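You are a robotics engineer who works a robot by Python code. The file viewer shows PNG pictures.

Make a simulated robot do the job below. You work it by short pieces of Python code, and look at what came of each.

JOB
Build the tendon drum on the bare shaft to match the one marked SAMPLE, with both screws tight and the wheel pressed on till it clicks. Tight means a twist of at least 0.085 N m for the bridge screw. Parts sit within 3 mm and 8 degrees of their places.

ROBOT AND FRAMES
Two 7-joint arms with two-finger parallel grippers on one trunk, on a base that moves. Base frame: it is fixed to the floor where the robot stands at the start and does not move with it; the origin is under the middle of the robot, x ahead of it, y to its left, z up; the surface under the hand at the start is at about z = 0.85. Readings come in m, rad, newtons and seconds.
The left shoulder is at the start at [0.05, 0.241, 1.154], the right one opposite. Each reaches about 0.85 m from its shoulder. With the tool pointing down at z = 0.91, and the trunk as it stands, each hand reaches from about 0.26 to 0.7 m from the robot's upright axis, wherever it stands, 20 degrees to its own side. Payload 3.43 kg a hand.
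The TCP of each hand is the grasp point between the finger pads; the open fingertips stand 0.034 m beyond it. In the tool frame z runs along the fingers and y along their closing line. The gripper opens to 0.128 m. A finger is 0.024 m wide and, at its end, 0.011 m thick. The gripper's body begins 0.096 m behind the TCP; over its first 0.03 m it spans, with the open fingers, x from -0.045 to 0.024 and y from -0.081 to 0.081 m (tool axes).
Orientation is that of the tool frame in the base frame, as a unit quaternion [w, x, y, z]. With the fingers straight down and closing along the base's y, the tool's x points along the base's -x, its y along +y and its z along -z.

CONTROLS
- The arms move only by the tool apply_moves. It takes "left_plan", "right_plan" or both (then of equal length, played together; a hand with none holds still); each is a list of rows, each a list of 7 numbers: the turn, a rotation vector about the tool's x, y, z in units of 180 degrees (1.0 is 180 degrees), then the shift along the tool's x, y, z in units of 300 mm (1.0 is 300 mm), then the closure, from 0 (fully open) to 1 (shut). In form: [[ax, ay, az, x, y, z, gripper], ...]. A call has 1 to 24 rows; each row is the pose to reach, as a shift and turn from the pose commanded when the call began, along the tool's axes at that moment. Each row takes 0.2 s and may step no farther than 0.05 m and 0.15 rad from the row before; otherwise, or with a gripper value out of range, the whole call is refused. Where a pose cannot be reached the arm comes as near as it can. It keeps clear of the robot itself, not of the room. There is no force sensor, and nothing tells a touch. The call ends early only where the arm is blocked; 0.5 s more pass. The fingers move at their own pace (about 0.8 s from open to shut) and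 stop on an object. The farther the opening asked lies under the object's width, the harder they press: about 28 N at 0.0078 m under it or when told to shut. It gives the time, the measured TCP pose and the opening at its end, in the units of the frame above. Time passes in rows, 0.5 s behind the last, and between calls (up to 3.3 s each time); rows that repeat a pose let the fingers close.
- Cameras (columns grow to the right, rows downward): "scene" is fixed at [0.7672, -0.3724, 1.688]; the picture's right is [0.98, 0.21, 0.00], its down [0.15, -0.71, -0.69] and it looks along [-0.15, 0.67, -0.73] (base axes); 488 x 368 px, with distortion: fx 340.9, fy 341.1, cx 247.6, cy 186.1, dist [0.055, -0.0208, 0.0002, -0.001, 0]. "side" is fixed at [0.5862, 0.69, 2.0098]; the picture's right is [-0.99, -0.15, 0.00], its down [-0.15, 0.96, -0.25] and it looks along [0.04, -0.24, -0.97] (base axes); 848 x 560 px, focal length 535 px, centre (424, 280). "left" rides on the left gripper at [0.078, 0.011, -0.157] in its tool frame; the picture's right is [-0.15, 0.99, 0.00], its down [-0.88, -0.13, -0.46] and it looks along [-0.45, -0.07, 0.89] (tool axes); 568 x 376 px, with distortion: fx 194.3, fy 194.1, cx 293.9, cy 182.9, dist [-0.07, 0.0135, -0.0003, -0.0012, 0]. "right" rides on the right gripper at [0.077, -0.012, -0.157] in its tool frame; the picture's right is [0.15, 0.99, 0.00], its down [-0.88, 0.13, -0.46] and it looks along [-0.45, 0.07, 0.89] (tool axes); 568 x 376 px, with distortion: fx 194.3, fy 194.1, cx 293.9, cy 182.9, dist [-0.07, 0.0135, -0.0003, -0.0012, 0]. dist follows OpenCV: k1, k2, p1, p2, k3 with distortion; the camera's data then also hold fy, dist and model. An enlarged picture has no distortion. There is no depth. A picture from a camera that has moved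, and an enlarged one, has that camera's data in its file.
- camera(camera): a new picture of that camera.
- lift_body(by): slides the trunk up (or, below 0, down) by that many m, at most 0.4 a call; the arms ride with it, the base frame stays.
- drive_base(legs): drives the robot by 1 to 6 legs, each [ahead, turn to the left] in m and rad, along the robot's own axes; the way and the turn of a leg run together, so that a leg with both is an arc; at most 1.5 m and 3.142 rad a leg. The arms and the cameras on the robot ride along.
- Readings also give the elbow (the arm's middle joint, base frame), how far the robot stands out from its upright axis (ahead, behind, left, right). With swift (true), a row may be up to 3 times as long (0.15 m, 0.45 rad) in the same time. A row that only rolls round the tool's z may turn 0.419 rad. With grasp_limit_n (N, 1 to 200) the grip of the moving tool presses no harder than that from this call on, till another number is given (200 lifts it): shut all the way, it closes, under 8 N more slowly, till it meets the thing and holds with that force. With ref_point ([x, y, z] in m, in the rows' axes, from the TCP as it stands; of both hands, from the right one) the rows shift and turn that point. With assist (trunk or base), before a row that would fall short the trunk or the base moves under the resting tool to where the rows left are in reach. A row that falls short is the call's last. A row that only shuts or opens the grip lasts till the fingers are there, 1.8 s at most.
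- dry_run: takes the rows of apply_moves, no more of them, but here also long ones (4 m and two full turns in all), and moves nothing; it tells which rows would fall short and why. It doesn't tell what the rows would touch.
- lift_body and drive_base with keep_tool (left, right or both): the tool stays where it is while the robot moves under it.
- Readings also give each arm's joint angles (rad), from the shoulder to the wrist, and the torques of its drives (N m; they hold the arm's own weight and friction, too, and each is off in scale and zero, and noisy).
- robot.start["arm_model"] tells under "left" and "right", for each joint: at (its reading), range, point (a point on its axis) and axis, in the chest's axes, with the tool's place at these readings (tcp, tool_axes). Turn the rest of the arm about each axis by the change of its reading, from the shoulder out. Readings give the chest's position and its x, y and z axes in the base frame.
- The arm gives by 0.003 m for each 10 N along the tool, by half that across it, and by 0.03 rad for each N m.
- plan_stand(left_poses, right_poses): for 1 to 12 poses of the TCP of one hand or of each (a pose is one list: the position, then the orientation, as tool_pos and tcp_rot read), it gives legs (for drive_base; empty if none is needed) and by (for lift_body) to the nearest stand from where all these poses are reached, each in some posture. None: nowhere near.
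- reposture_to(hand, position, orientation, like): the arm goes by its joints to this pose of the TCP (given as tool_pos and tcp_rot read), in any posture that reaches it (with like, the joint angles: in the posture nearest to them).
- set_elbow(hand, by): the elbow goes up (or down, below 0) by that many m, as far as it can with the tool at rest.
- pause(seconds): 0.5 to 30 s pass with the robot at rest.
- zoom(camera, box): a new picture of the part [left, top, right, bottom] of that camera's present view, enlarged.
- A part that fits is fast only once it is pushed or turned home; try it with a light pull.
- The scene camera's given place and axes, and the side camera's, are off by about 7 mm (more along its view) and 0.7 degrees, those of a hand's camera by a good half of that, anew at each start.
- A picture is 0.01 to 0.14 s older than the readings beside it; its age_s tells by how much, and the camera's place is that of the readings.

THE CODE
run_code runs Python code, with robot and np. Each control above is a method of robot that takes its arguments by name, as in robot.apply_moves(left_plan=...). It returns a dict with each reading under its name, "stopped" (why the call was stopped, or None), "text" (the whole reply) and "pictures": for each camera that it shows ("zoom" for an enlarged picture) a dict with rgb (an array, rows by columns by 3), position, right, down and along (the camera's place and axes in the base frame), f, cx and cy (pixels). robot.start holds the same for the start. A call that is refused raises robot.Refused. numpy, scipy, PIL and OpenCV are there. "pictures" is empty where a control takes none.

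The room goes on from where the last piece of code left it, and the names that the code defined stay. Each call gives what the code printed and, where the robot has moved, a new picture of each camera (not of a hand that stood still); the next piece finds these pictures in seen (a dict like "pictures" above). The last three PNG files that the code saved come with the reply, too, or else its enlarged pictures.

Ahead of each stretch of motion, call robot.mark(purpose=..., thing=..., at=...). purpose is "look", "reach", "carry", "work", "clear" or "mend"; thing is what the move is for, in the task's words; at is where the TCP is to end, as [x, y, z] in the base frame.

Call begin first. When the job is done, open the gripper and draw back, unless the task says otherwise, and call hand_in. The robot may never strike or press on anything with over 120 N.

Request:
begin()

```text
The code runs in /workdir/runs/start0.
time: 0.0
left_tool_pos: [0.3827, 0.4038, 1.1783]
left_tcp_rot: [0.0, -0.001, 1.0, 0.0]
left_finger_gap: 0.128
left_joint angles: [-0.147, 2.25, 0.44, 1.609, 2.264, -1.744, 0.305]
left_joint torques: [7.1, 9.75, 4.68, -2.85, 0.0, -0.1, -0.06]
left_elbow: [0.0958, 0.4776, 1.3514]
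right_tool_pos: [0.4386, 0.0473, 1.1915]
right_tcp_rot: [0.0, 0.001, 1.0, 0.0]
right_finger_gap: 0.128
right_joint angles: [2.068, -0.07, -1.358, 0.995, -1.222, 1.969, -1.951]
right_joint torques: [13.84, 3.35, 4.39, -1.89, 0.03, -0.06, 0.13]
right_elbow: [0.3188, -0.2019, 1.3038]
trunk travel left (down, up): [-0.325, 0.076]
robot x, y, heading: [-0.003, 0.0003, 0.001]
stands out: [0.483, 0.28, 0.548, 0.295]
chest position: [0.0, -0.0006, 1.1536]
chest axes: [[1.0, 0.0, 0.0], [0.0, 1.0, 0.0], [0.0, 0.0, 1.0]]
at 0 s; pictures: scene, right, left, side
```

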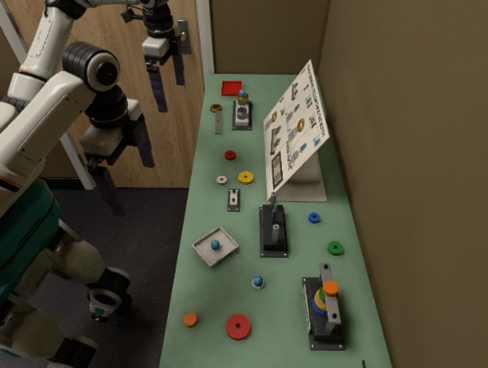

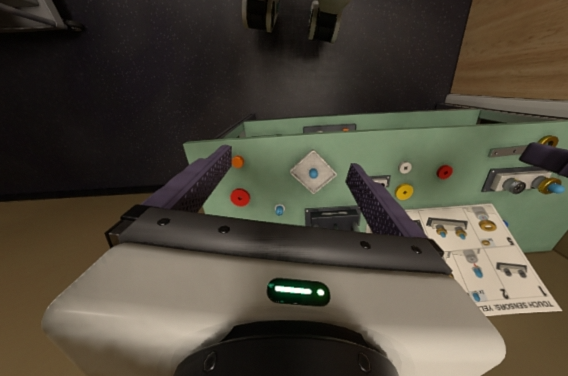

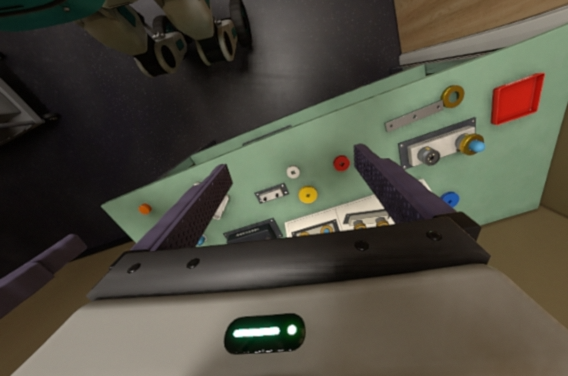

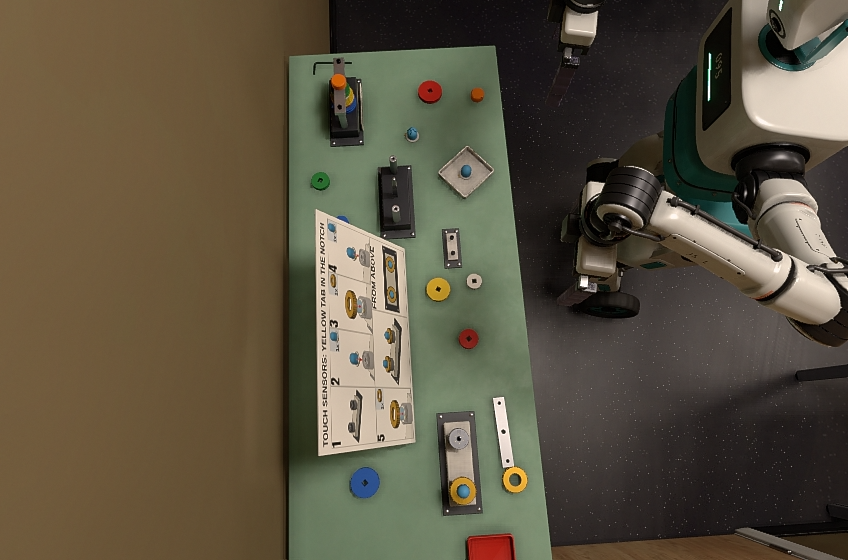

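```python
from PIL import Image
import cv2, json
print(robot.start.keys())
print(robot.start['arm_model'])
def save(p,name):
    Image.fromarray(p['rgb'] if isinstance(p,dict) else p).save(name)
def zm(cam,box,name=None):
    r=robot.zoom(camera=cam,box=box)
    p=r['pictures']['zoom']
    if name: save(p,name)
    return p
z1=zm('side',[290,40,410,160],'z1.png')
z2=zm('scene',[280,250,380,360],'z2.png')
z3=zm('side',[360,120,520,260],'z3.png')
print({k:v for k,v in z1.items() if k!='rgb'},z1['rgb'].shape)
```

```text
dict_keys(['stopped', 'text', 'time', 'left_tool_pos', 'left_tcp_rot', 'left_finger_gap', 'left_joint angles', 'left_joint torques', 'left_elbow', 'right_tool_pos', 'right_tcp_rot', 'right_finger_gap', 'right_joint angles', 'right_joint torques', 'right_elbow', 'trunk travel left (down, up)', 'robot x, y, heading', 'stands out', 'chest position', 'chest axes', 'pictures', 'arm_model'])
{'left': {'at': [-0.14626, 2.25008, 0.43965, 1.6085, 2.26352, -1.74358, 0.30543], 'range': [[-1.15192, 2.96706], [-0.40143, 2.56563], [-2.56563, 2.56563], [0.03491, 2.51327], [-2.86234, 2.86234], [-2.00713, 2.00713], [-3.00197, 3.00197]], 'point': [[0.05, 0.1768, 0.0], [0.05, 0.2412, 0.0], [0.0585, 0.3135, 0.0578], [0.0972, 0.477, 0.1966], [0.19, 0.4639, 0.2257], [0.3816, 0.4034, 0.2608], [0.3816, 0.4033, 0.2058]], 'axis': [[0.0, -1.0, 0.0], [0.9893, 0.0, -0.1457], [-0.0915, -0.778, -0.6215], [0.3186, 0.5685, -0.7585], [-0.9394, 0.2965, -0.1723], [-0.3012, -0.9536, 0.0008], [-0.0001, 0.0009, 1.0]], 'slides': [False, False, False, False, False, False, False], 'tcp': [0.3816, 0.4032, 0.0248], 'tool_axes': [[-1.0, 0.0005, -0.0001], [0.0005, 1.0, -0.0009], [0.0001, -0.0009, -1.0]]}, 'right': {'at': [2.06804, -0.06894, -1.35769, 0.99519, -1.22103, 1.96856, -1.95093], 'range': [[-1.15192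, 2.96706], [-0.40143, 2.56563], [-2.56563, 2.56563], [0.03491, 2.51327], [-2.86234, 2.86234], [-2.00713, 2.00713], [-3.00197, 3.00197]], 'point': [[0.05, -0.1767, 0.0], [0.05, -0.2411, 0.0], [0.1315, -0.2347, 0.0443], [0.3186, -0.2003, 0.1506], [0.368, -0.1276, 0.1942], [0.4379, 0.0469, 0.2733], [0.4379, 0.047, 0.2183]], 'axis': [[0.0, -1.0, 0.0], [0.477, 0.0, -0.8789], [0.8768, 0.069, 0.4759], [-0.4534, -0.211, 0.866], [0.3429, 0.8555, 0.388], [-0.9283, 0.3719, 0.0003], [0.0, 0.0008, -1.0]], 'slides': [False, False, False, False, False, False, False], 'tcp': [0.4379, 0.0471, 0.0373], 'tool_axes': [[-1.0, 0.001, 0.0], [0.001, 1.0, 0.0008], [0.0, 0.0008, -1.0]]}}
{'position': array([0.5862, 0.69  , 2.0098]), 'right': array([-0.9885, -0.1512,  0.    ]), 'down': array([-0.1465,  0.9577, -0.2477]), 'along': array([ 0.0374, -0.2448, -0.9688]), 'f': 2498.5, 'cx': 769.3, 'cy': 1120.0, 'age_s': 0.092} (560, 848, 3)
at 0 s; pictures: z1.png, z2.png, z3.png
```

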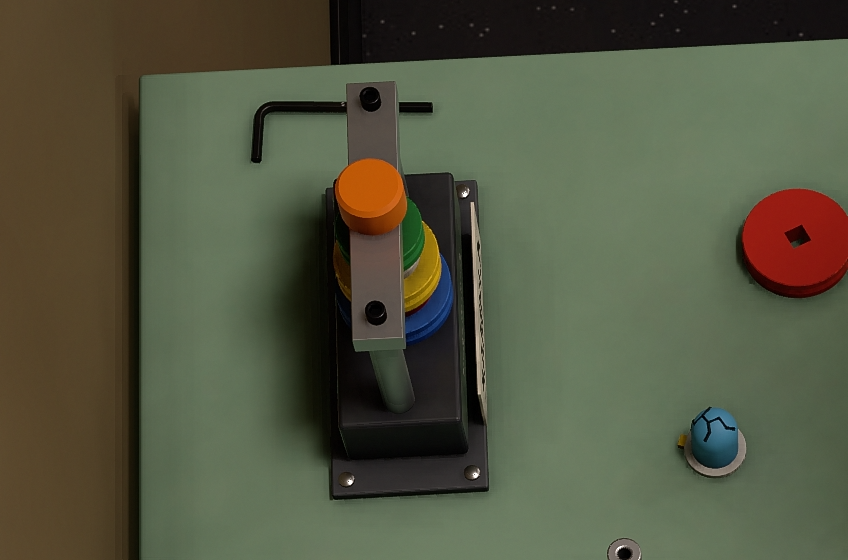

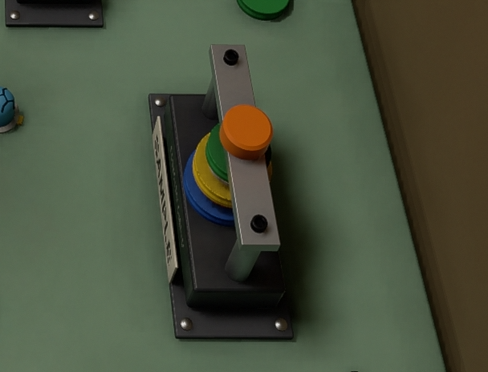

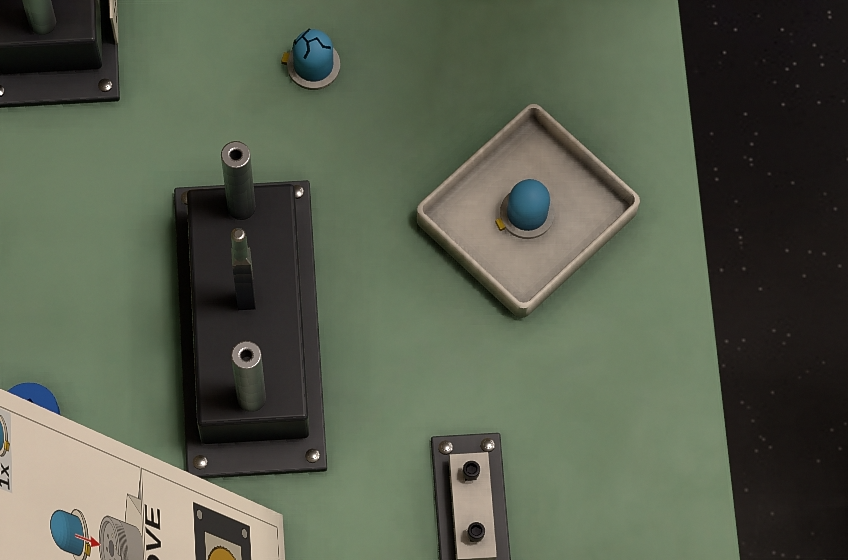

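```python
z1=zm('side',[310,55,380,135],'z1.png')
z2=zm('scene',[300,270,360,330],'z2.png')
z3=zm('side',[410,220,510,360],'z3.png')
```

```text
at 0 s; pictures: z1.png, z2.png, z3.png
```

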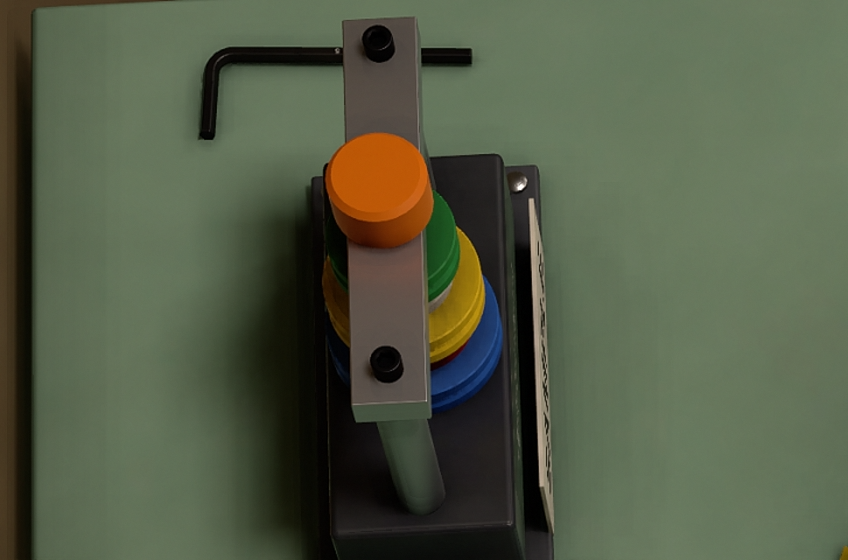

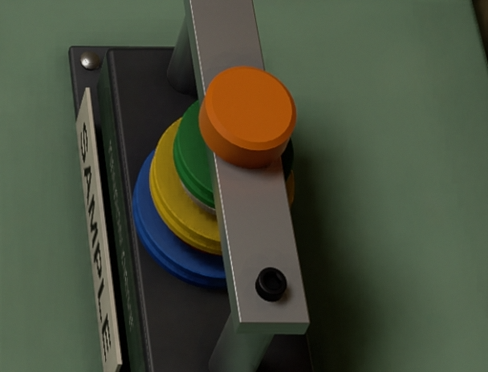

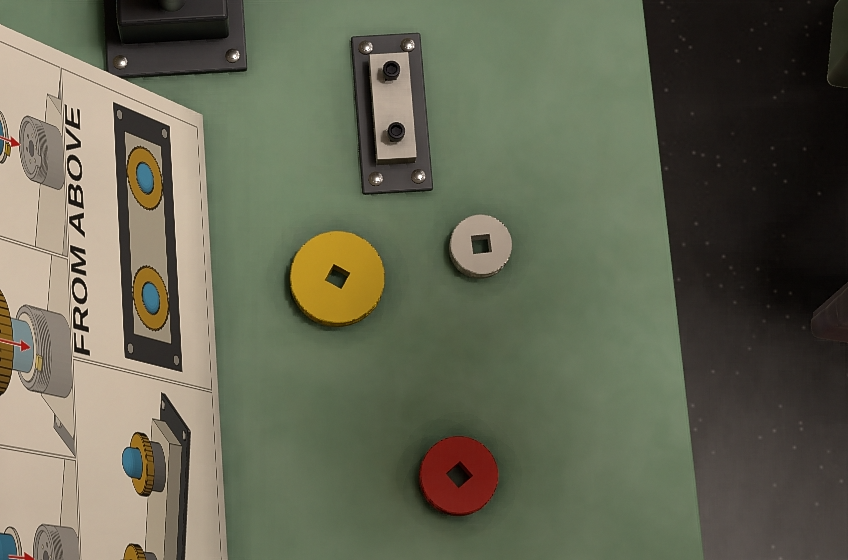

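```python
z1=zm('side',[330,380,550,560],'z1.png')
z2=zm('scene',[190,130,350,270],'z2.png')
z3=zm('side',[290,160,440,470],'z3.png')
```

```text
at 0 s; pictures: z1.png, z2.png, z3.png
```

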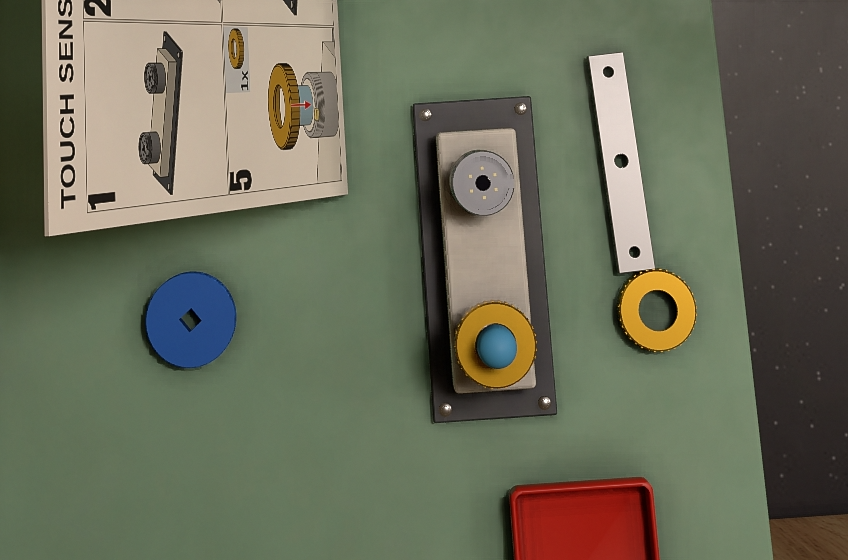

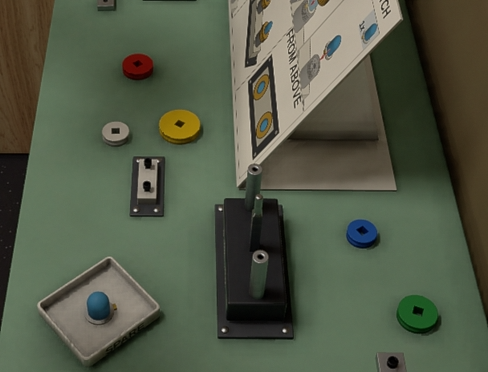

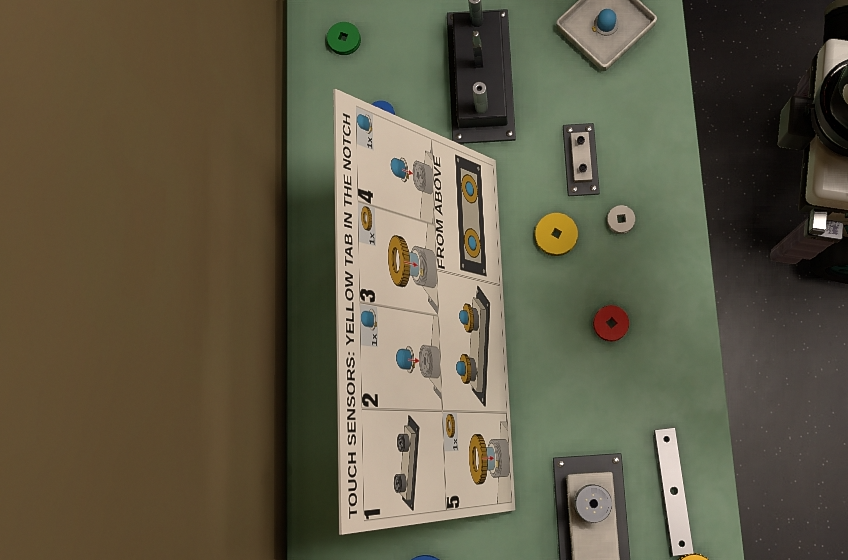

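```python
def up(p,k=2):
    return cv2.resize(p['rgb'],None,fx=k,fy=k,interpolation=cv2.INTER_CUBIC)
z1=zm('side',[365,150,435,243],'z1.png')
z2=zm('scene',[245,190,305,260]); save(up(z2),'z2.png')
z3=zm('scene',[215,170,260,220]); save(up(z3),'z3.png')
print({k:v for k,v in z2.items() if k!='rgb'})
for c in robot.start['pictures']:
    print(c,{k:v for k,v in robot.start['pictures'][c].items() if k!='rgb'})
```

```text
{'position': array([ 0.7672, -0.3724,  1.688 ]), 'right': array([0.977, 0.213, 0.   ]), 'down': array([ 0.155 , -0.7107, -0.6862]), 'along': array([-0.1462,  0.6705, -0.7274]), 'f': 1821.0, 'cx': 97.9, 'cy': -21.0, 'age_s': 0.093}
scene {'position': array([ 0.7672, -0.3724,  1.688 ]), 'right': array([0.977, 0.213, 0.   ]), 'down': array([ 0.155 , -0.7107, -0.6862]), 'along': array([-0.1462,  0.6705, -0.7274]), 'f': 340.9, 'cx': 247.6, 'cy': 186.1, 'fy': 341.1, 'dist': array([ 0.055 , -0.0208,  0.0002, -0.001 ,  0.    ]), 'model': 'radial', 'age_s': 0.093}
right {'position': array([0.3605, 0.0359, 1.3474]), 'right': array([-1.451e-01,  9.894e-01, -7.000e-04]), 'down': array([0.8813, 0.1296, 0.4546]), 'along': array([ 0.4498,  0.0654, -0.8907]), 'f': 194.3, 'cx': 293.9, 'cy': 182.9, 'fy': 194.1, 'dist': array([-0.07  ,  0.0135, -0.0003, -0.0012,  0.    ]), 'model': 'radial', 'age_s': 0.092}
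left {'position': array([0.3053, 0.4156, 1.3361]), 'right': array([ 1.470e-01,  9.892e-01, -2.000e-04]), 'down': array([ 0.8807, -0.1308,  0.4553]), 'along': array([ 0.4502, -0.0671, -0.8903]), 'f': 194.3, 'cx': 293.9, 'cy': 182.9, 'fy': 194.1, 'dist': array([-0.07  ,  0.0135, -0.0003, -0.0012,  0.    ]), 'model': 'radial', 'age_s': 0.096}
side {'position': array([0.5862, 0.69  , 2.0098]), 'right': array([-0.9885, -0.1512,  0.    ]), 'down': array([-0.1465,  0.9577, -0.2477]), 'along': array([ 0.0374, -0.2448, -0.9688]), 'f': 535.4, 'cx': 424.0, 'cy': 280.0, 'age_s': 0.092}
at 0 s; pictures: z1.png, z2.png, z3.png
```

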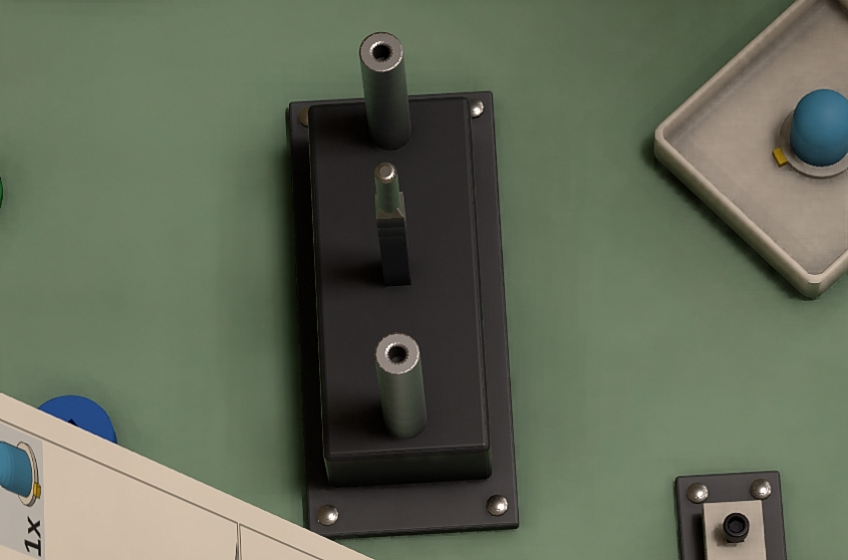

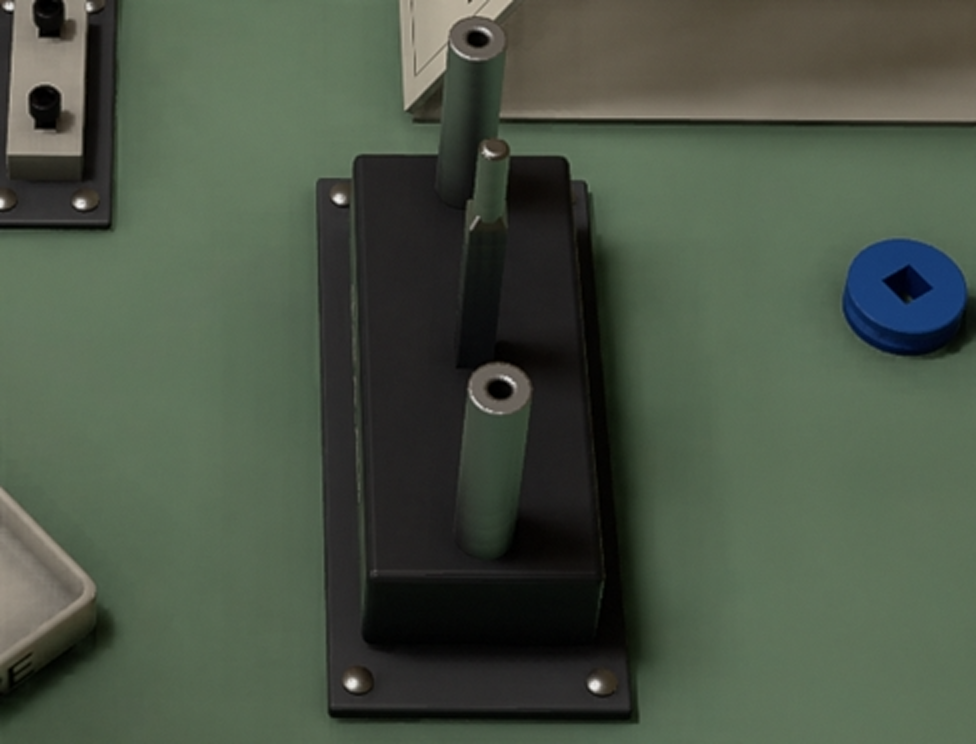

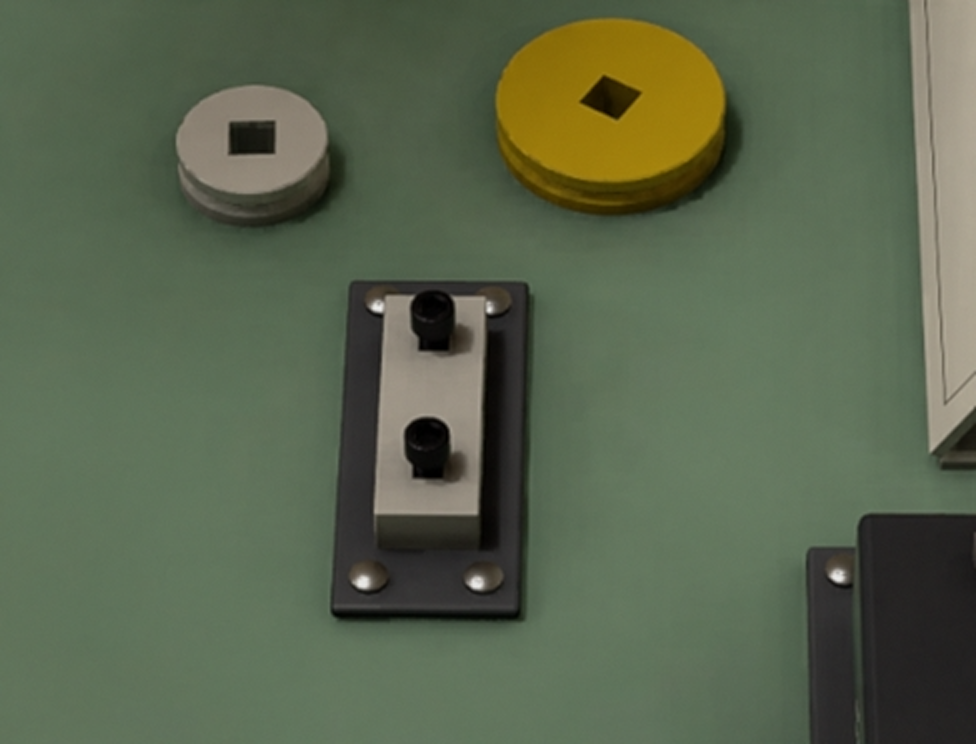

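```python
from scipy.spatial.transform import Rotation as Rot
from scipy.optimize import least_squares
def camR(p): return np.array([p['right'],p['down'],p['along']])
def ray(p,u,v):
    if 'dist' in p and p.get('dist') is not None:
        K=np.array([[p['f'],0,p['cx']],[0,p.get('fy',p['f']),p['cy']],[0,0,1.]])
        x=cv2.undistortPoints(np.array([[[u,v]]],float),K,np.array(p['dist'],float))[0,0]
    else:
        x=np.array([(u-p['cx'])/p['f'],(v-p['cy'])/p['f']])
    d=camR(p).T@np.array([x[0],x[1],1.]); return np.array(p['position']),d/np.linalg.norm(d)
def tri(rays):
    A=np.zeros((3,3));b=np.zeros(3)
    for o,d in rays:
        M=np.eye(3)-np.outer(d,d);A+=M;b+=M@o
    X=np.linalg.solve(A,b)
    return X,[np.linalg.norm(np.cross(X-o,d)) for o,d in rays]
def onz(p,u,v,z):
    o,d=ray(p,u,v); return o+d*(z-o[2])/d[2]
S=robot.start['pictures']
pts={'orange':((190,317),(477,93)),'redL':((238,325),(430,90)),'white':((221.5,179),(474,280.5)),'yellow':((245.5,176),(438,288.5)),
'redS':((230,154),(468.5,338)),'green':((335,247),(320,180)),'blueL':(None,(365,482)),'bridge':((218,122),(503,431)),'blueS':((314,216.5),None),
'postA':((275.6,227),(393,158.5)),'postB':((274,194),(395.5,209)),'tip':((275,203),(393.5,178.5)),'s_orange':((330.5,286),(338,80.5)),'key':(None,(330,63))}
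for k,(a,b) in pts.items():
    if a and b:
        X,e=tri([ray(S['scene'],*a),ray(S['side'],*b)]); print(k,X.round(4),np.round(e,4))
    elif a: print(k,onz(S['scene'],*a,0.86).round(4))
    else: print(k,onz(S['side'],*b,0.86).round(4))
for c in [(289,56),(495,46),(552,558),(289,558),(316,209),(319,456),(415,443),(405,249)]:
    print(c,onz(S['side'],*c,0.85).round(3))
```

```text
orange [ 0.5684 -0.0731  0.8798] [0.0062 0.0062]
redL [ 0.6823 -0.066   0.8755] [0.0048 0.0048]
white [0.5174 0.3876 0.8784] [0.0047 0.0047]
yellow [0.5924 0.4177 0.8793] [0.0046 0.0046]
redS [0.5134 0.5146 0.8789] [0.004 0.004]
green [0.8977 0.2038 0.8723] [0.0049 0.0049]
blueL [0.6848 0.8342 0.86  ]
bridge [0.4189 0.6924 0.8762] [0.0039 0.0039]
blueS [0.8276 0.3089 0.86  ]
postA [0.7288 0.169  0.9621] [0.0042 0.0042]
postB [0.7052 0.2826 0.9627] [0.0034 0.0034]
tip [0.7164 0.2271 0.9895] [0.0043 0.0043]
s_orange [0.8736 0.0174 0.9886] [0.0046 0.0046]
key [ 0.9441 -0.1129  0.86  ]
(289, 56) [ 1.053 -0.124  0.85 ]
(495, 46) [ 0.546 -0.231  0.85 ]
(552, 558) [0.296 0.919 0.85 ]
(289, 558) [0.809 0.997 0.85 ]
(316, 209) [0.904 0.267 0.85 ]
(319, 456) [0.788 0.8   0.85 ]
(415, 443) [0.597 0.745 0.85 ]
(405, 249) [0.685 0.332 0.85 ]
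at 0 s; pictures: none, as the robot has not moved
```

```python
z1=zm('right',[220,140,370,240]); save(up(z1,1.5),'z1.png')
z2=zm('right',[200,90,568,200]); save(up(z2,2),'z2.png')
z3=zm('left',[130,80,400,260]); save(up(z3,1.5),'z3.png')
print({k:v for k,v in z1.items() if k!='rgb'})
```

```text
{'position': array([0.3605, 0.0359, 1.3474]), 'right': array([-1.451e-01,  9.894e-01, -7.000e-04]), 'down': array([0.8813, 0.1296, 0.4546]), 'along': array([ 0.4498,  0.0654, -0.8907]), 'f': 719.1, 'cx': 279.2, 'cy': 161.0, 'age_s': 0.092}
at 0 s; pictures: z1.png, z2.png, z3.png
```

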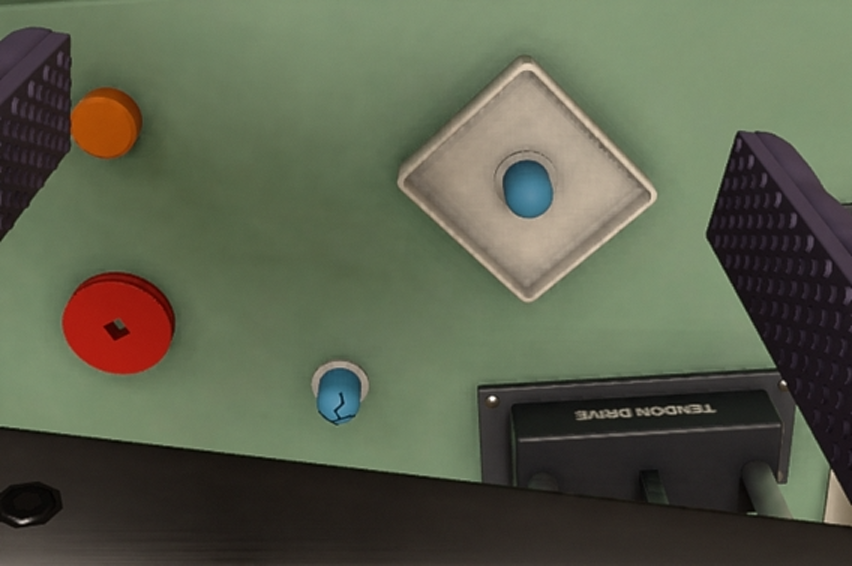

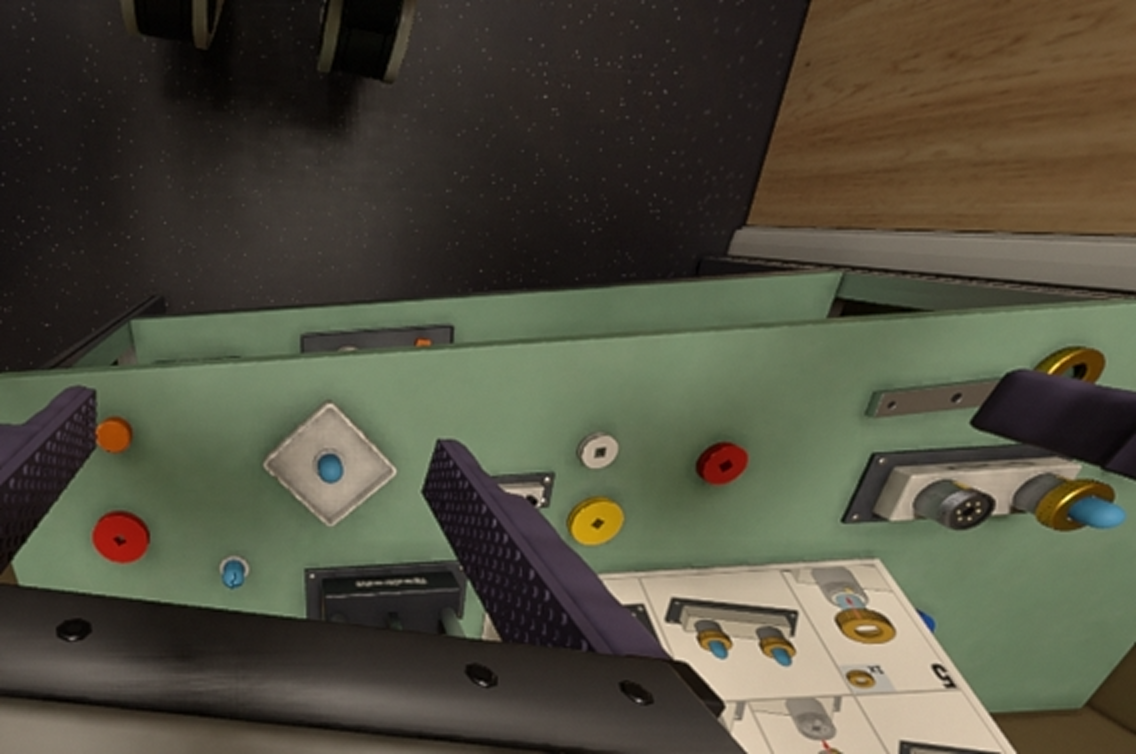

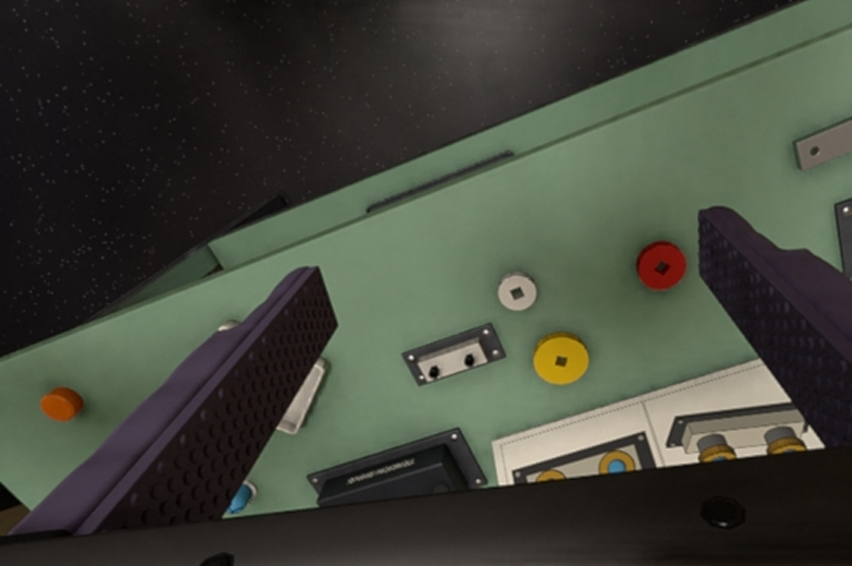

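```python
def proj(p,X):
    X=np.atleast_2d(np.array(X,float)); c=(X-np.array(p['position']))@camR(p).T
    x=c[:,0]/c[:,2]; y=c[:,1]/c[:,2]
    if p.get('dist') is not None:
        k1,k2,p1,p2,k3=p['dist']; r2=x*x+y*y; s=1+k1*r2+k2*r2*r2+k3*r2**3
        x,y=x*s+2*p1*x*y+p2*(r2+2*x*x), y*s+p1*(r2+2*y*y)+2*p2*x*y
    return np.c_[p['f']*x+p['cx'],p.get('fy',p['f'])*y+p['cy']]
CUR={c:S[c] for c in S}
def look(cam,X,k=6.0,base=None):
    b=base or CUR[cam]; H,W=b['rgb'].shape[:2]
    u,v=proj(b,X)[0]; w=W/k/2; h=H/k/2
    u=min(max(u,w),W-w); v=min(max(v,h),H-h)
    r=robot.zoom(camera=cam,box=[int(round(u-w)),int(round(v-h)),int(round(u+w)),int(round(v+h))])
    p=r['pictures']['zoom']; p['cam']=cam
    return p
obj0={'orange':[0.5684,-0.0731,0.875],'redL':[0.6823,-0.066,0.87],'white':[0.5174,0.3876,0.873],'yellow':[0.5924,0.4177,0.873],'redS':[0.5134,0.5146,0.873],'green':[0.8977,0.2038,0.87],'blueL':[0.6848,0.8342,0.87],'blueS':[0.8276,0.3089,0.87]}
vis={'orange':['scene','side','right','left'],'redL':['scene','side','right'],'white':['scene','side','right','left'],'yellow':['scene','side','right','left'],'redS':['scene','side','right','left'],'green':['scene','side'],'blueL':['side','left'],'blueS':['scene']}
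Z0={}
tiles=[]
def crop(p,X,r,size=280):
    c=proj(p,X)[0]; d=np.dot(np.array(X)-p['position'],p['along']); h=r*p['f']/d
    s=size/(2*h); M=np.array([[s,0,size/2-s*c[0]],[0,s,size/2-s*c[1]]])
    return cv2.warpAffine(p['rgb'],M,(size,size),flags=cv2.INTER_CUBIC),M
def mosaic(t,n):
    t=list(t)
    while len(t)%n: t.append(np.zeros_like(t[0]))
    return np.vstack([np.hstack(t[i:i+n]) for i in range(0,len(t),n)])
for o in obj0:
    for c in vis[o]:
        Z0[o,c]=look(c,obj0[o])
        t,M=crop(Z0[o,c],obj0[o],0.055,240); cv2.putText(t,o+' '+c,(3,14),0,0.5,(255,255,255),1); tiles.append(t)
save(mosaic(tiles,6),'m.png')
```

```text
at 0 s; pictures: m.png
```

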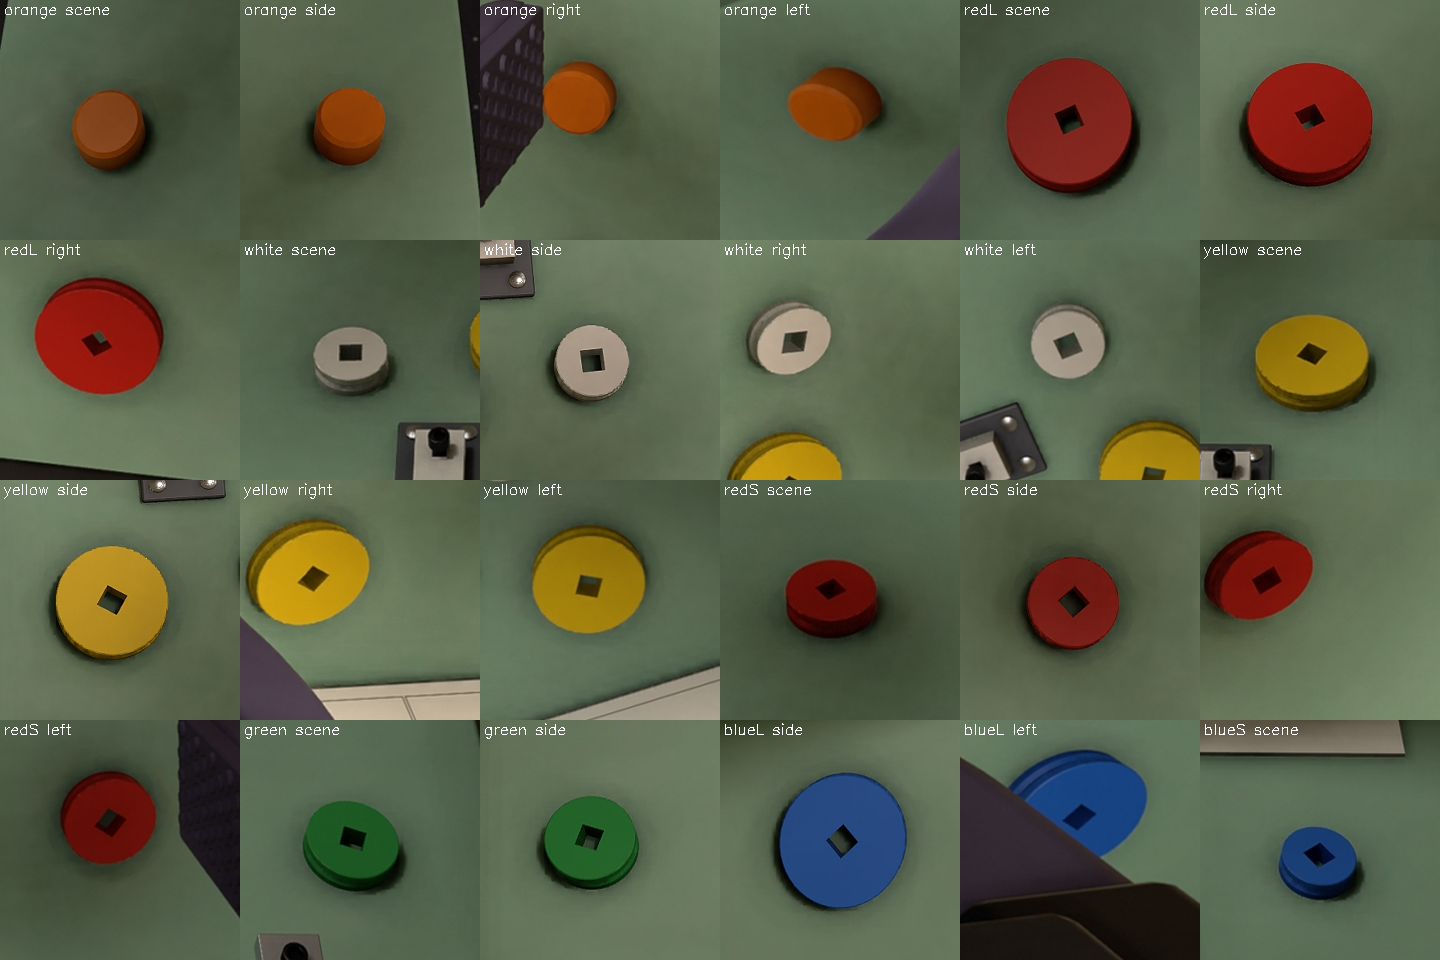

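```python
lib=r'''
import numpy as np, cv2
from scipy.spatial.transform import Rotation as Rot
from scipy.ndimage import map_coordinates, gaussian_filter1d
class BA:
    def __init__(s): s.P={}; s.prior={}; s.blocks={}
    def add(s,name,val,sig=None):
        s.P[name]=np.array(val,float).ravel().copy()
        s.prior[name]=(s.P[name].copy(),np.ones(len(s.P[name]))*(np.array(sig,float) if sig is not None else 1.0))
    def solve(s,it=6,free=None,only=None,verbose=False,c=2.5):
        names=[n for n in s.P if free is None or n in free]; off={};k=0
        for n in names: off[n]=k;k+=len(s.P[n])
        for _ in range(it):
            H=np.zeros((k,k));g=np.zeros(k)
            for n in names:
                m,sg=s.prior[n];i=np.arange(off[n],off[n]+len(m));H[i,i]+=1/sg**2;g[i]+=(s.P[n]-m)/sg**2
            for key,(deps,fn,wt) in s.blocks.items():
                if only is not None and key not in only: continue
                d=[n for n in dict.fromkeys(deps) if n in off]
                if not d: continue
                r=fn(s.P)
                if len(r)==0: continue
                J=[];idx=[]
                for n in d:
                    for j in range(len(s.P[n])):
                        o=s.P[n][j];s.P[n][j]=o+1e-6;J.append((fn(s.P)-r)/1e-6);s.P[n][j]=o;idx.append(off[n]+j)
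                J=np.array(J).T;w=wt/(1+(r/c)**2) if c else wt*np.ones(len(r))
                H[np.ix_(idx,idx)]+=J.T@(J*w[:,None]);g[idx]+=J.T@(w*r)
            dx=-np.linalg.solve(H,g)
            for n in names: s.P[n]+=dx[off[n]:off[n]+len(s.P[n])]
        C=np.linalg.inv(H); s.C=C; s.off=off; s.sd={n:np.sqrt(np.diag(C)[off[n]:off[n]+len(s.P[n])]) for n in names}
    def rms(s,f=None):
        return {k:(round(float(np.sqrt(np.mean(b[1](s.P)**2))),2),len(b[1](s.P))) for k,b in s.blocks.items() if (f is None or f(k)) and len(b[1](s.P))}
def rv(v): return cv2.Rodrigues(np.array(v,float))[0]
def campose(p,P):
    R=np.array([p['right'],p['down'],p['along']]).T; o=np.array(p['position'],float)
    U,_,Vt=np.linalg.svd(R);R=U@Vt
    c=P['cam_'+p['cam']]
    o=o+R@c[3:];R=R@rv(c[:3])
    if p.get('shot'):
        c=P[p['shot']]; dR=rv(c[:3]); t=p['tcp']; o=t+dR@(o-t)+c[3:]; R=dR@R
    if p.get('stand'):
        c=P[p['stand']]; dR=rv([0,0,c[2]]); t=np.array([.7,.22,0]); o=t+dR@(o-t)+np.array([c[0],c[1],0]); R=dR@R
    return o,R
def cdeps(p): return ['cam_'+p['cam']]+[p[k] for k in('shot','stand') if p.get(k)]
def cproj(p,P,X):
    o,R=campose(p,P);c=(np.atleast_2d(X)-o)@R
    x=c[:,0]/c[:,2]; y=c[:,1]/c[:,2]
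    if p.get('dist') is not None:
        k1,k2,p1,p2,k3=p['dist']; r2=x*x+y*y; s=1+k1*r2+k2*r2*r2+k3*r2**3
        x,y=x*s+2*p1*x*y+p2*(r2+2*x*x), y*s+p1*(r2+2*y*y)+2*p2*x*y
    return np.c_[p['f']*x+p['cx'],p.get('fy',p['f'])*y+p['cy']]
def cray(p,P,u,v):
    o,R=campose(p,P)
    if p.get('dist') is not None:
        K=np.array([[p['f'],0,p['cx']],[0,p.get('fy',p['f']),p['cy']],[0,0,1.]])
        x=cv2.undistortPoints(np.array([[[u,v]]],float),K,np.array(p['dist'],float))[0,0]
    else: x=[(u-p['cx'])/p['f'],(v-p['cy'])/p['f']]
    d=R@np.array([x[0],x[1],1.]);return o,d/np.linalg.norm(d)
def edges(img,q,n,w,thr=4.0,sign=0):
    s=np.arange(-w-2,w+2.01,0.25); im=img.astype(float)
    tt=np.c_[-n[:,1],n[:,0]]
    prof=0
    for a in(-1,0,1):
        xs=q[:,0,None]+n[:,0,None]*s+a*tt[:,0,None]; ys=q[:,1,None]+n[:,1,None]*s+a*tt[:,1,None]
        prof=prof+np.stack([map_coordinates(im[...,c],[ys,xs],order=1,mode='nearest') for c in range(3)],-1)/3
    g=gaussian_filter1d(prof,3,axis=1,order=1)*4; m=np.linalg.norm(g,axis=2)
    if sign: m=m*(np.sign(g.sum(2))==sign)
    m[:,:8]=0;m[:,-8:]=0
    i=np.clip(m.argmax(1),1,len(s)-2);k=np.arange(len(q))
    a,b,c=m[k,i-1],m[k,i],m[k,i+1];d=0.5*(a-c)/np.where(np.abs(a-2*b+c)>1e-9,a-2*b+c,1)
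    H,W=img.shape[:2]
    ok=(b>thr)&(i>8)&(i<len(s)-9)&(q[:,0]>w)&(q[:,0]<W-1-w)&(q[:,1]>w)&(q[:,1]<H-1-w)
    return q+n*(s[i]+d*0.25)[:,None],ok
'''
open('vlib.py','w').write(lib); exec(lib)
B=BA()
for c in['scene','side']: B.add('cam_'+c,np.zeros(6),[.008]*3+[.005,.005,.008])
for c in['left','right']: B.add('cam_'+c,np.zeros(6),[.005]*3+[.003,.003,.004])
B.add('zt',[0.85],0.03)      # table
B.add('ph',[0.012],0.001)    # pulley height
man={('redL','scene'):(1069.5,119),('redL','side'):(1310,116.5),('redL','right'):(96.5,343),
('white','scene'):(350.5,352.5),('white','side'):(592.5,360.5),('white','right'):(794.5,341.5),('white','left'):(1068,345.5),
('yellow','scene'):(1312,353.5),('yellow','side'):(112,600),('yellow','right'):(313,578.5),('yellow','left'):(589,586),
('redS','scene'):(831,589),('redS','side'):(1073.5,601.5),('redS','right'):(1266.5,580),('redS','left'):(110.5,822),
('green','scene'):(353,838),('green','side'):(591,837.5),('blueL','side'):(842,841),('blueL','left'):(1079,817),('blueS','scene'):(1319,854),
('orange','scene'):(108.5,122),('orange','side'):(351,114),('orange','right'):(578,103),('orange','left'):(827,111)}
for o in obj0: B.add(o,list(obj0[o][:2])+[0.0,0.02],[1,1,1,1])   # x,y,yaw,radius
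B.add('oh',[0.02],0.01)
def ptblock(key,p,deps,Xf,q,sig=1.0,wt=1.0):
    q=np.array(q,float)
    B.blocks[key]=(deps+cdeps(p),lambda P:((cproj(p,P,Xf(P))-q)/sig).ravel(),wt)
for (o,c),m in man.items():
    p=Z0[o,c]; t,M=crop(p,obj0[o],0.055,240); q=(np.array(m)%240-M[:,2])/M[0,0]
    h='oh' if o=='orange' else 'ph'
    ptblock(('man',o,c),p,[o,'zt',h],lambda P,o=o,h=h:np.array([P[o][0],P[o][1],P['zt'][0]+P[h][0]]),q)
B.solve(10,c=0)
np.set_printoptions(precision=4,suppress=True,linewidth=170)
for k in B.P: print(k,B.P[k],B.sd[k])
print(B.rms())
```

```text
cam_scene [-0.0107  0.0005 -0.004   0.0012  0.0031 -0.0006] [0.0027 0.003  0.0035 0.0038 0.0036 0.0047]
cam_side [-0.0028  0.0001  0.0012  0.005  -0.0035  0.0002] [0.0031 0.0034 0.0031 0.0041 0.0038 0.005 ]
cam_left [ 0.     -0.0026  0.0039  0.0022 -0.0008  0.0064] [0.004  0.0021 0.0026 0.0023 0.0025 0.0025]
cam_right [ 0.0013  0.009   0.0001  0.0002  0.0016 -0.0065] [0.0039 0.0033 0.0026 0.0024 0.0024 0.0026]
zt [0.8468] [0.0043]
ph [0.012] [0.001]
orange [ 0.567  -0.0834  0.      0.02  ] [0.0026 0.0029 1.     1.    ]
redL [ 0.6823 -0.0749  0.      0.02  ] [0.0029 0.003  1.     1.    ]
white [0.515  0.3836 0.     0.02  ] [0.0024 0.0023 1.     1.    ]
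yellow [0.5912 0.4139 0.     0.02  ] [0.0026 0.0025 1.     1.    ]
redS [0.5104 0.5127 0.     0.02  ] [0.0025 0.0028 1.     1.    ]
green [0.8997 0.1974 0.     0.02  ] [0.0036 0.0027 1.     1.    ]
blueL [0.6802 0.8351 0.     0.02  ] [0.0033 0.0044 1.     1.    ]
blueS [0.8324 0.2931 0.     0.02  ] [0.0034 0.0027 1.     1.    ]
oh [0.0157] [0.0012]
{('man', 'redL', 'scene'): (0.34, 2), ('man', 'redL', 'side'): (0.53, 2), ('man', 'redL', 'right'): (0.83, 2), ('man', 'white', 'scene'): (0.17, 2), ('man', 'white', 'side'): (0.36, 2), ('man', 'white', 'right'): (0.14, 2), ('man', 'white', 'left'): (0.65, 2), ('man', 'yellow', 'scene'): (0.16, 2), ('man', 'yellow', 'side'): (0.26, 2), ('man', 'yellow', 'right'): (0.1, 2), ('man', 'yellow', 'left'): (0.42, 2), ('man', 'redS', 'scene'): (0.12, 2), ('man', 'redS', 'side'): (0.15, 2), ('man', 'redS', 'right'): (0.28, 2), ('man', 'redS', 'left'): (0.4, 2), ('man', 'green', 'scene'): (0.19, 2), ('man', 'green', 'side'): (0.17, 2), ('man', 'blueL', 'side'): (0.25, 2), ('man', 'blueL', 'left'): (0.4, 2), ('man', 'blueS', 'scene'): (0.0, 2), ('man', 'orange', 'scene'): (0.29, 2), ('man', 'orange', 'side'): (0.85, 2), ('man', 'orange', 'right'): (0.87, 2), ('man', 'orange', 'left'): (0.32, 2)}
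at 0 s; pictures: none, as the robot has not moved
```

```python
def circ(c,r,t): return np.c_[c[0]+r*np.cos(t),c[1]+r*np.sin(t),np.full(len(t),c[2])]
def R2(a): return np.array([[np.cos(a),-np.sin(a),0],[np.sin(a),np.cos(a),0],[0,0,1.]])
def edgeblock(key,p,deps,Xf,t,w,sig=0.5,neff=8,thr=4.0,mask=None,sign=0):
    # Xf(P,t)->Nx3
    t=np.array(t,float)
    q=cproj(p,B.P,Xf(B.P,t)); q2=cproj(p,B.P,Xf(B.P,t+1e-4)); d=q2-q; d/=np.linalg.norm(d,axis=1)[:,None]; n=np.c_[-d[:,1],d[:,0]]
    e,ok=edges(p['rgb'],q,n,w,thr,sign)
    if mask is not None: ok&=mask(q)
    t=t[ok];e=e[ok];n=n[ok]
    if len(t)==0:
        B.blocks.pop(key,None); return
    B.blocks[key]=(deps+cdeps(p),lambda P:((cproj(p,P,Xf(P,t))-e)*n).sum(1)/sig,min(1,neff/len(t)))
    p.setdefault('marks',{})[key]=e
def sq(c,yaw,a,t):
    k=np.floor(t); f=(t-k)*2-1; an=yaw+k*np.pi/2
    return np.c_[c[0]+a/2*(np.cos(an)-f*np.sin(an)),c[1]+a/2*(np.sin(an)+f*np.cos(an)),np.full(len(t),c[2])]
TSQ=np.concatenate([k+np.linspace(.18,.82,7) for k in range(4)])
B.add('hole',[0.0105],0.002)
def ptop(P,o): return np.array([P[o][0],P[o][1],P['zt'][0]+P['ph'][0]])
def score(p,X,X2):
    q=cproj(p,B.P,X);d=cproj(p,B.P,X2)-q;d/=np.linalg.norm(d,axis=1)[:,None];n=np.c_[-d[:,1],d[:,0]]
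    f=lambda q:np.stack([map_coordinates(p['rgb'][...,c].astype(float),[q[:,1],q[:,0]],order=1) for c in range(3)],-1)
    return np.linalg.norm(f(q+n*1.5)-f(q-n*1.5),axis=1).mean()
pul=['redL','white','yellow','redS','green','blueL','blueS']
for o in pul:
    p=Z0[o,vis[o][0] if o=='blueS' else 'side']; c=ptop(B.P,o)
    ys=np.radians(np.arange(0,90,2.)); B.P[o][2]=ys[np.argmax([score(p,sq(c,y,.0105,TSQ),sq(c,y,.0105,TSQ+1e-3)) for y in ys])]
    rs=np.arange(.012,.036,.0005);t=np.linspace(0,6.28,60); B.P[o][3]=rs[np.argmax([score(p,circ(c,r,t),circ(c,r,t+1e-3)) for r in rs])]
def pulley_obs(o,p,tag,w=3,mask=None,rim=True):
    edgeblock(('sq',o,tag),p,[o,'zt','ph','hole'],lambda P,t:sq(ptop(P,o),P[o][2],P['hole'][0],t),TSQ,w,mask=mask)
    if rim:
        oc,_=campose(p,B.P); a=np.arctan2(B.P[o][1]-oc[1],B.P[o][0]-oc[0])
        edgeblock(('rim',o,tag),p,[o,'zt','ph'],lambda P,t:circ(ptop(P,o),P[o][3],t),a+np.linspace(-1.6,1.6,30),w,mask=mask,sig=0.7)
for it in range(3):
    for o in pul:
        for c in vis[o]:
            pulley_obs(o,Z0[o,c],c,rim=not(o=='blueL' and c=='left'))
            B.blocks.pop(('man',o,c),None)
    B.solve(4)
for k in B.P: print(k,B.P[k],B.sd[k])
print({o:round(np.degrees(B.P[o][2]),1) for o in pul})
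print(B.rms())
def overlay(p,X,r,size=240,extra=None,marks=True):
    c=cproj(p,B.P,X)[0]; o,R=campose(p,B.P); d=np.dot(np.array(X)-o,R[:,2]); h=r*p['f']/d
    s=size/(2*h); M=np.array([[s,0,size/2-s*c[0]],[0,s,size/2-s*c[1]]])
    t=cv2.warpAffine(p['rgb'],M,(size,size),flags=cv2.INTER_CUBIC)
    if marks:
        for e in p.get('marks',{}).values():
            for q in e*s+M[:,2]: cv2.circle(t,(int(q[0]*16),int(q[1]*16)),12,(0,255,255),-1,cv2.LINE_AA,4)
    if extra is not None:
        for q in cproj(p,B.P,extra)*s+M[:,2]:
            if abs(q).max()<5000: cv2.circle(t,(int(q[0]*16),int(q[1]*16)),12,(255,0,255),-1,cv2.LINE_AA,4)
    return t,M
save(mosaic([overlay(Z0[o,c],ptop(B.P,o),0.04)[0] for o in pul for c in vis[o]],5),'m.png')
```

```text
cam_scene [-0.01    0.0014 -0.0061 -0.      0.0027 -0.001 ] [0.0013 0.002  0.0025 0.0031 0.0029 0.0044]
cam_side [0.0019 0.0022 0.0002 0.0033 0.0003 0.0025] [0.0015 0.0023 0.0027 0.0034 0.0028 0.0046]
cam_left [-0.0028 -0.0023  0.0047  0.0011 -0.001   0.0069] [0.0024 0.0015 0.0024 0.0021 0.0022 0.0024]
cam_right [ 0.0005  0.0092  0.0003 -0.      0.0021 -0.0077] [0.0022 0.0018 0.0024 0.0022 0.0021 0.0024]
zt [0.8499] [0.0038]
ph [0.0121] [0.001]
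orange [ 0.5671 -0.0833  0.      0.02  ] [0.0023 0.0027 1.     1.    ]
redL [ 0.6822 -0.0752  0.6407  0.0287] [0.0025 0.0027 0.0209 0.0002]
white [0.515  0.3823 0.2567 0.0167] [0.0021 0.0021 0.0192 0.0001]
yellow [0.5909 0.4125 1.2231 0.0257] [0.0023 0.0022 0.0201 0.0002]
redS [0.5103 0.5109 0.8611 0.0207] [0.0022 0.0025 0.0192 0.0001]
green [ 0.8992  0.1968 -0.1552  0.0207] [0.0033 0.0024 0.0252 0.0001]
blueL [0.6793 0.8316 0.8877 0.0286] [0.003  0.0039 0.0229 0.0002]
blueS [0.832  0.292  0.8084 0.0166] [0.003  0.0023 0.0459 0.0002]
oh [0.0141] [0.0011]
hole [0.0104] [0.0001]
{'redL': np.float64(36.7), 'white': np.float64(14.7), 'yellow': np.float64(70.1), 'redS': np.float64(49.3), 'green': np.float64(-8.9), 'blueL': np.float64(50.9), 'blueS': np.float64(46.3)}
{('man', 'orange', 'scene'): (0.69, 2), ('man', 'orange', 'side'): (3.94, 2), ('man', 'orange', 'right'): (0.47, 2), ('man', 'orange', 'left'): (0.37, 2), ('sq', 'redL', 'scene'): (0.15, 28), ('rim', 'redL', 'scene'): (0.4, 30), ('sq', 'redL', 'side'): (0.15, 28), ('rim', 'redL', 'side'): (0.42, 30), ('sq', 'redL', 'right'): (0.21, 28), ('rim', 'redL', 'right'): (0.31, 30), ('sq', 'white', 'scene'): (0.33, 28), ('rim', 'white', 'scene'): (0.3, 30), ('sq', 'white', 'side'): (0.24, 28), ('rim', 'white', 'side'): (0.42, 30), ('sq', 'white', 'right'): (0.11, 28), ('rim', 'white', 'right'): (0.29, 30), ('sq', 'white', 'left'): (0.23, 28), ('rim', 'white', 'left'): (0.31, 30), ('sq', 'yellow', 'scene'): (0.27, 28), ('rim', 'yellow', 'scene'): (0.36, 30), ('sq', 'yellow', 'side'): (0.2, 28), ('rim', 'yellow', 'side'): (0.5, 30), ('sq', 'yellow', 'right'): (0.38, 28), ('rim', 'yellow', 'right'): (0.24, 30), ('sq', 'yellow', 'left'): (0.21, 28), ('rim', 'yellow', 'left'): (0.29, 30), ('sq', 'redS', 'scene'): (0.43, 28), ('rim',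 'redS', 'scene'): (0.51, 30), ('sq', 'redS', 'side'): (0.29, 28), ('rim', 'redS', 'side'): (0.57, 30), ('sq', 'redS', 'right'): (0.24, 28), ('rim', 'redS', 'right'): (0.61, 30), ('sq', 'redS', 'left'): (0.27, 28), ('rim', 'redS', 'left'): (0.41, 30), ('sq', 'green', 'scene'): (0.25, 25), ('rim', 'green', 'scene'): (0.39, 30), ('sq', 'green', 'side'): (0.26, 28), ('rim', 'green', 'side'): (0.47, 30), ('sq', 'blueL', 'side'): (0.35, 28), ('rim', 'blueL', 'side'): (0.65, 30), ('sq', 'blueL', 'left'): (0.13, 28), ('sq', 'blueS', 'scene'): (0.2, 28), ('rim', 'blueS', 'scene'): (0.37, 30)}
at 0 s; pictures: m.png
```

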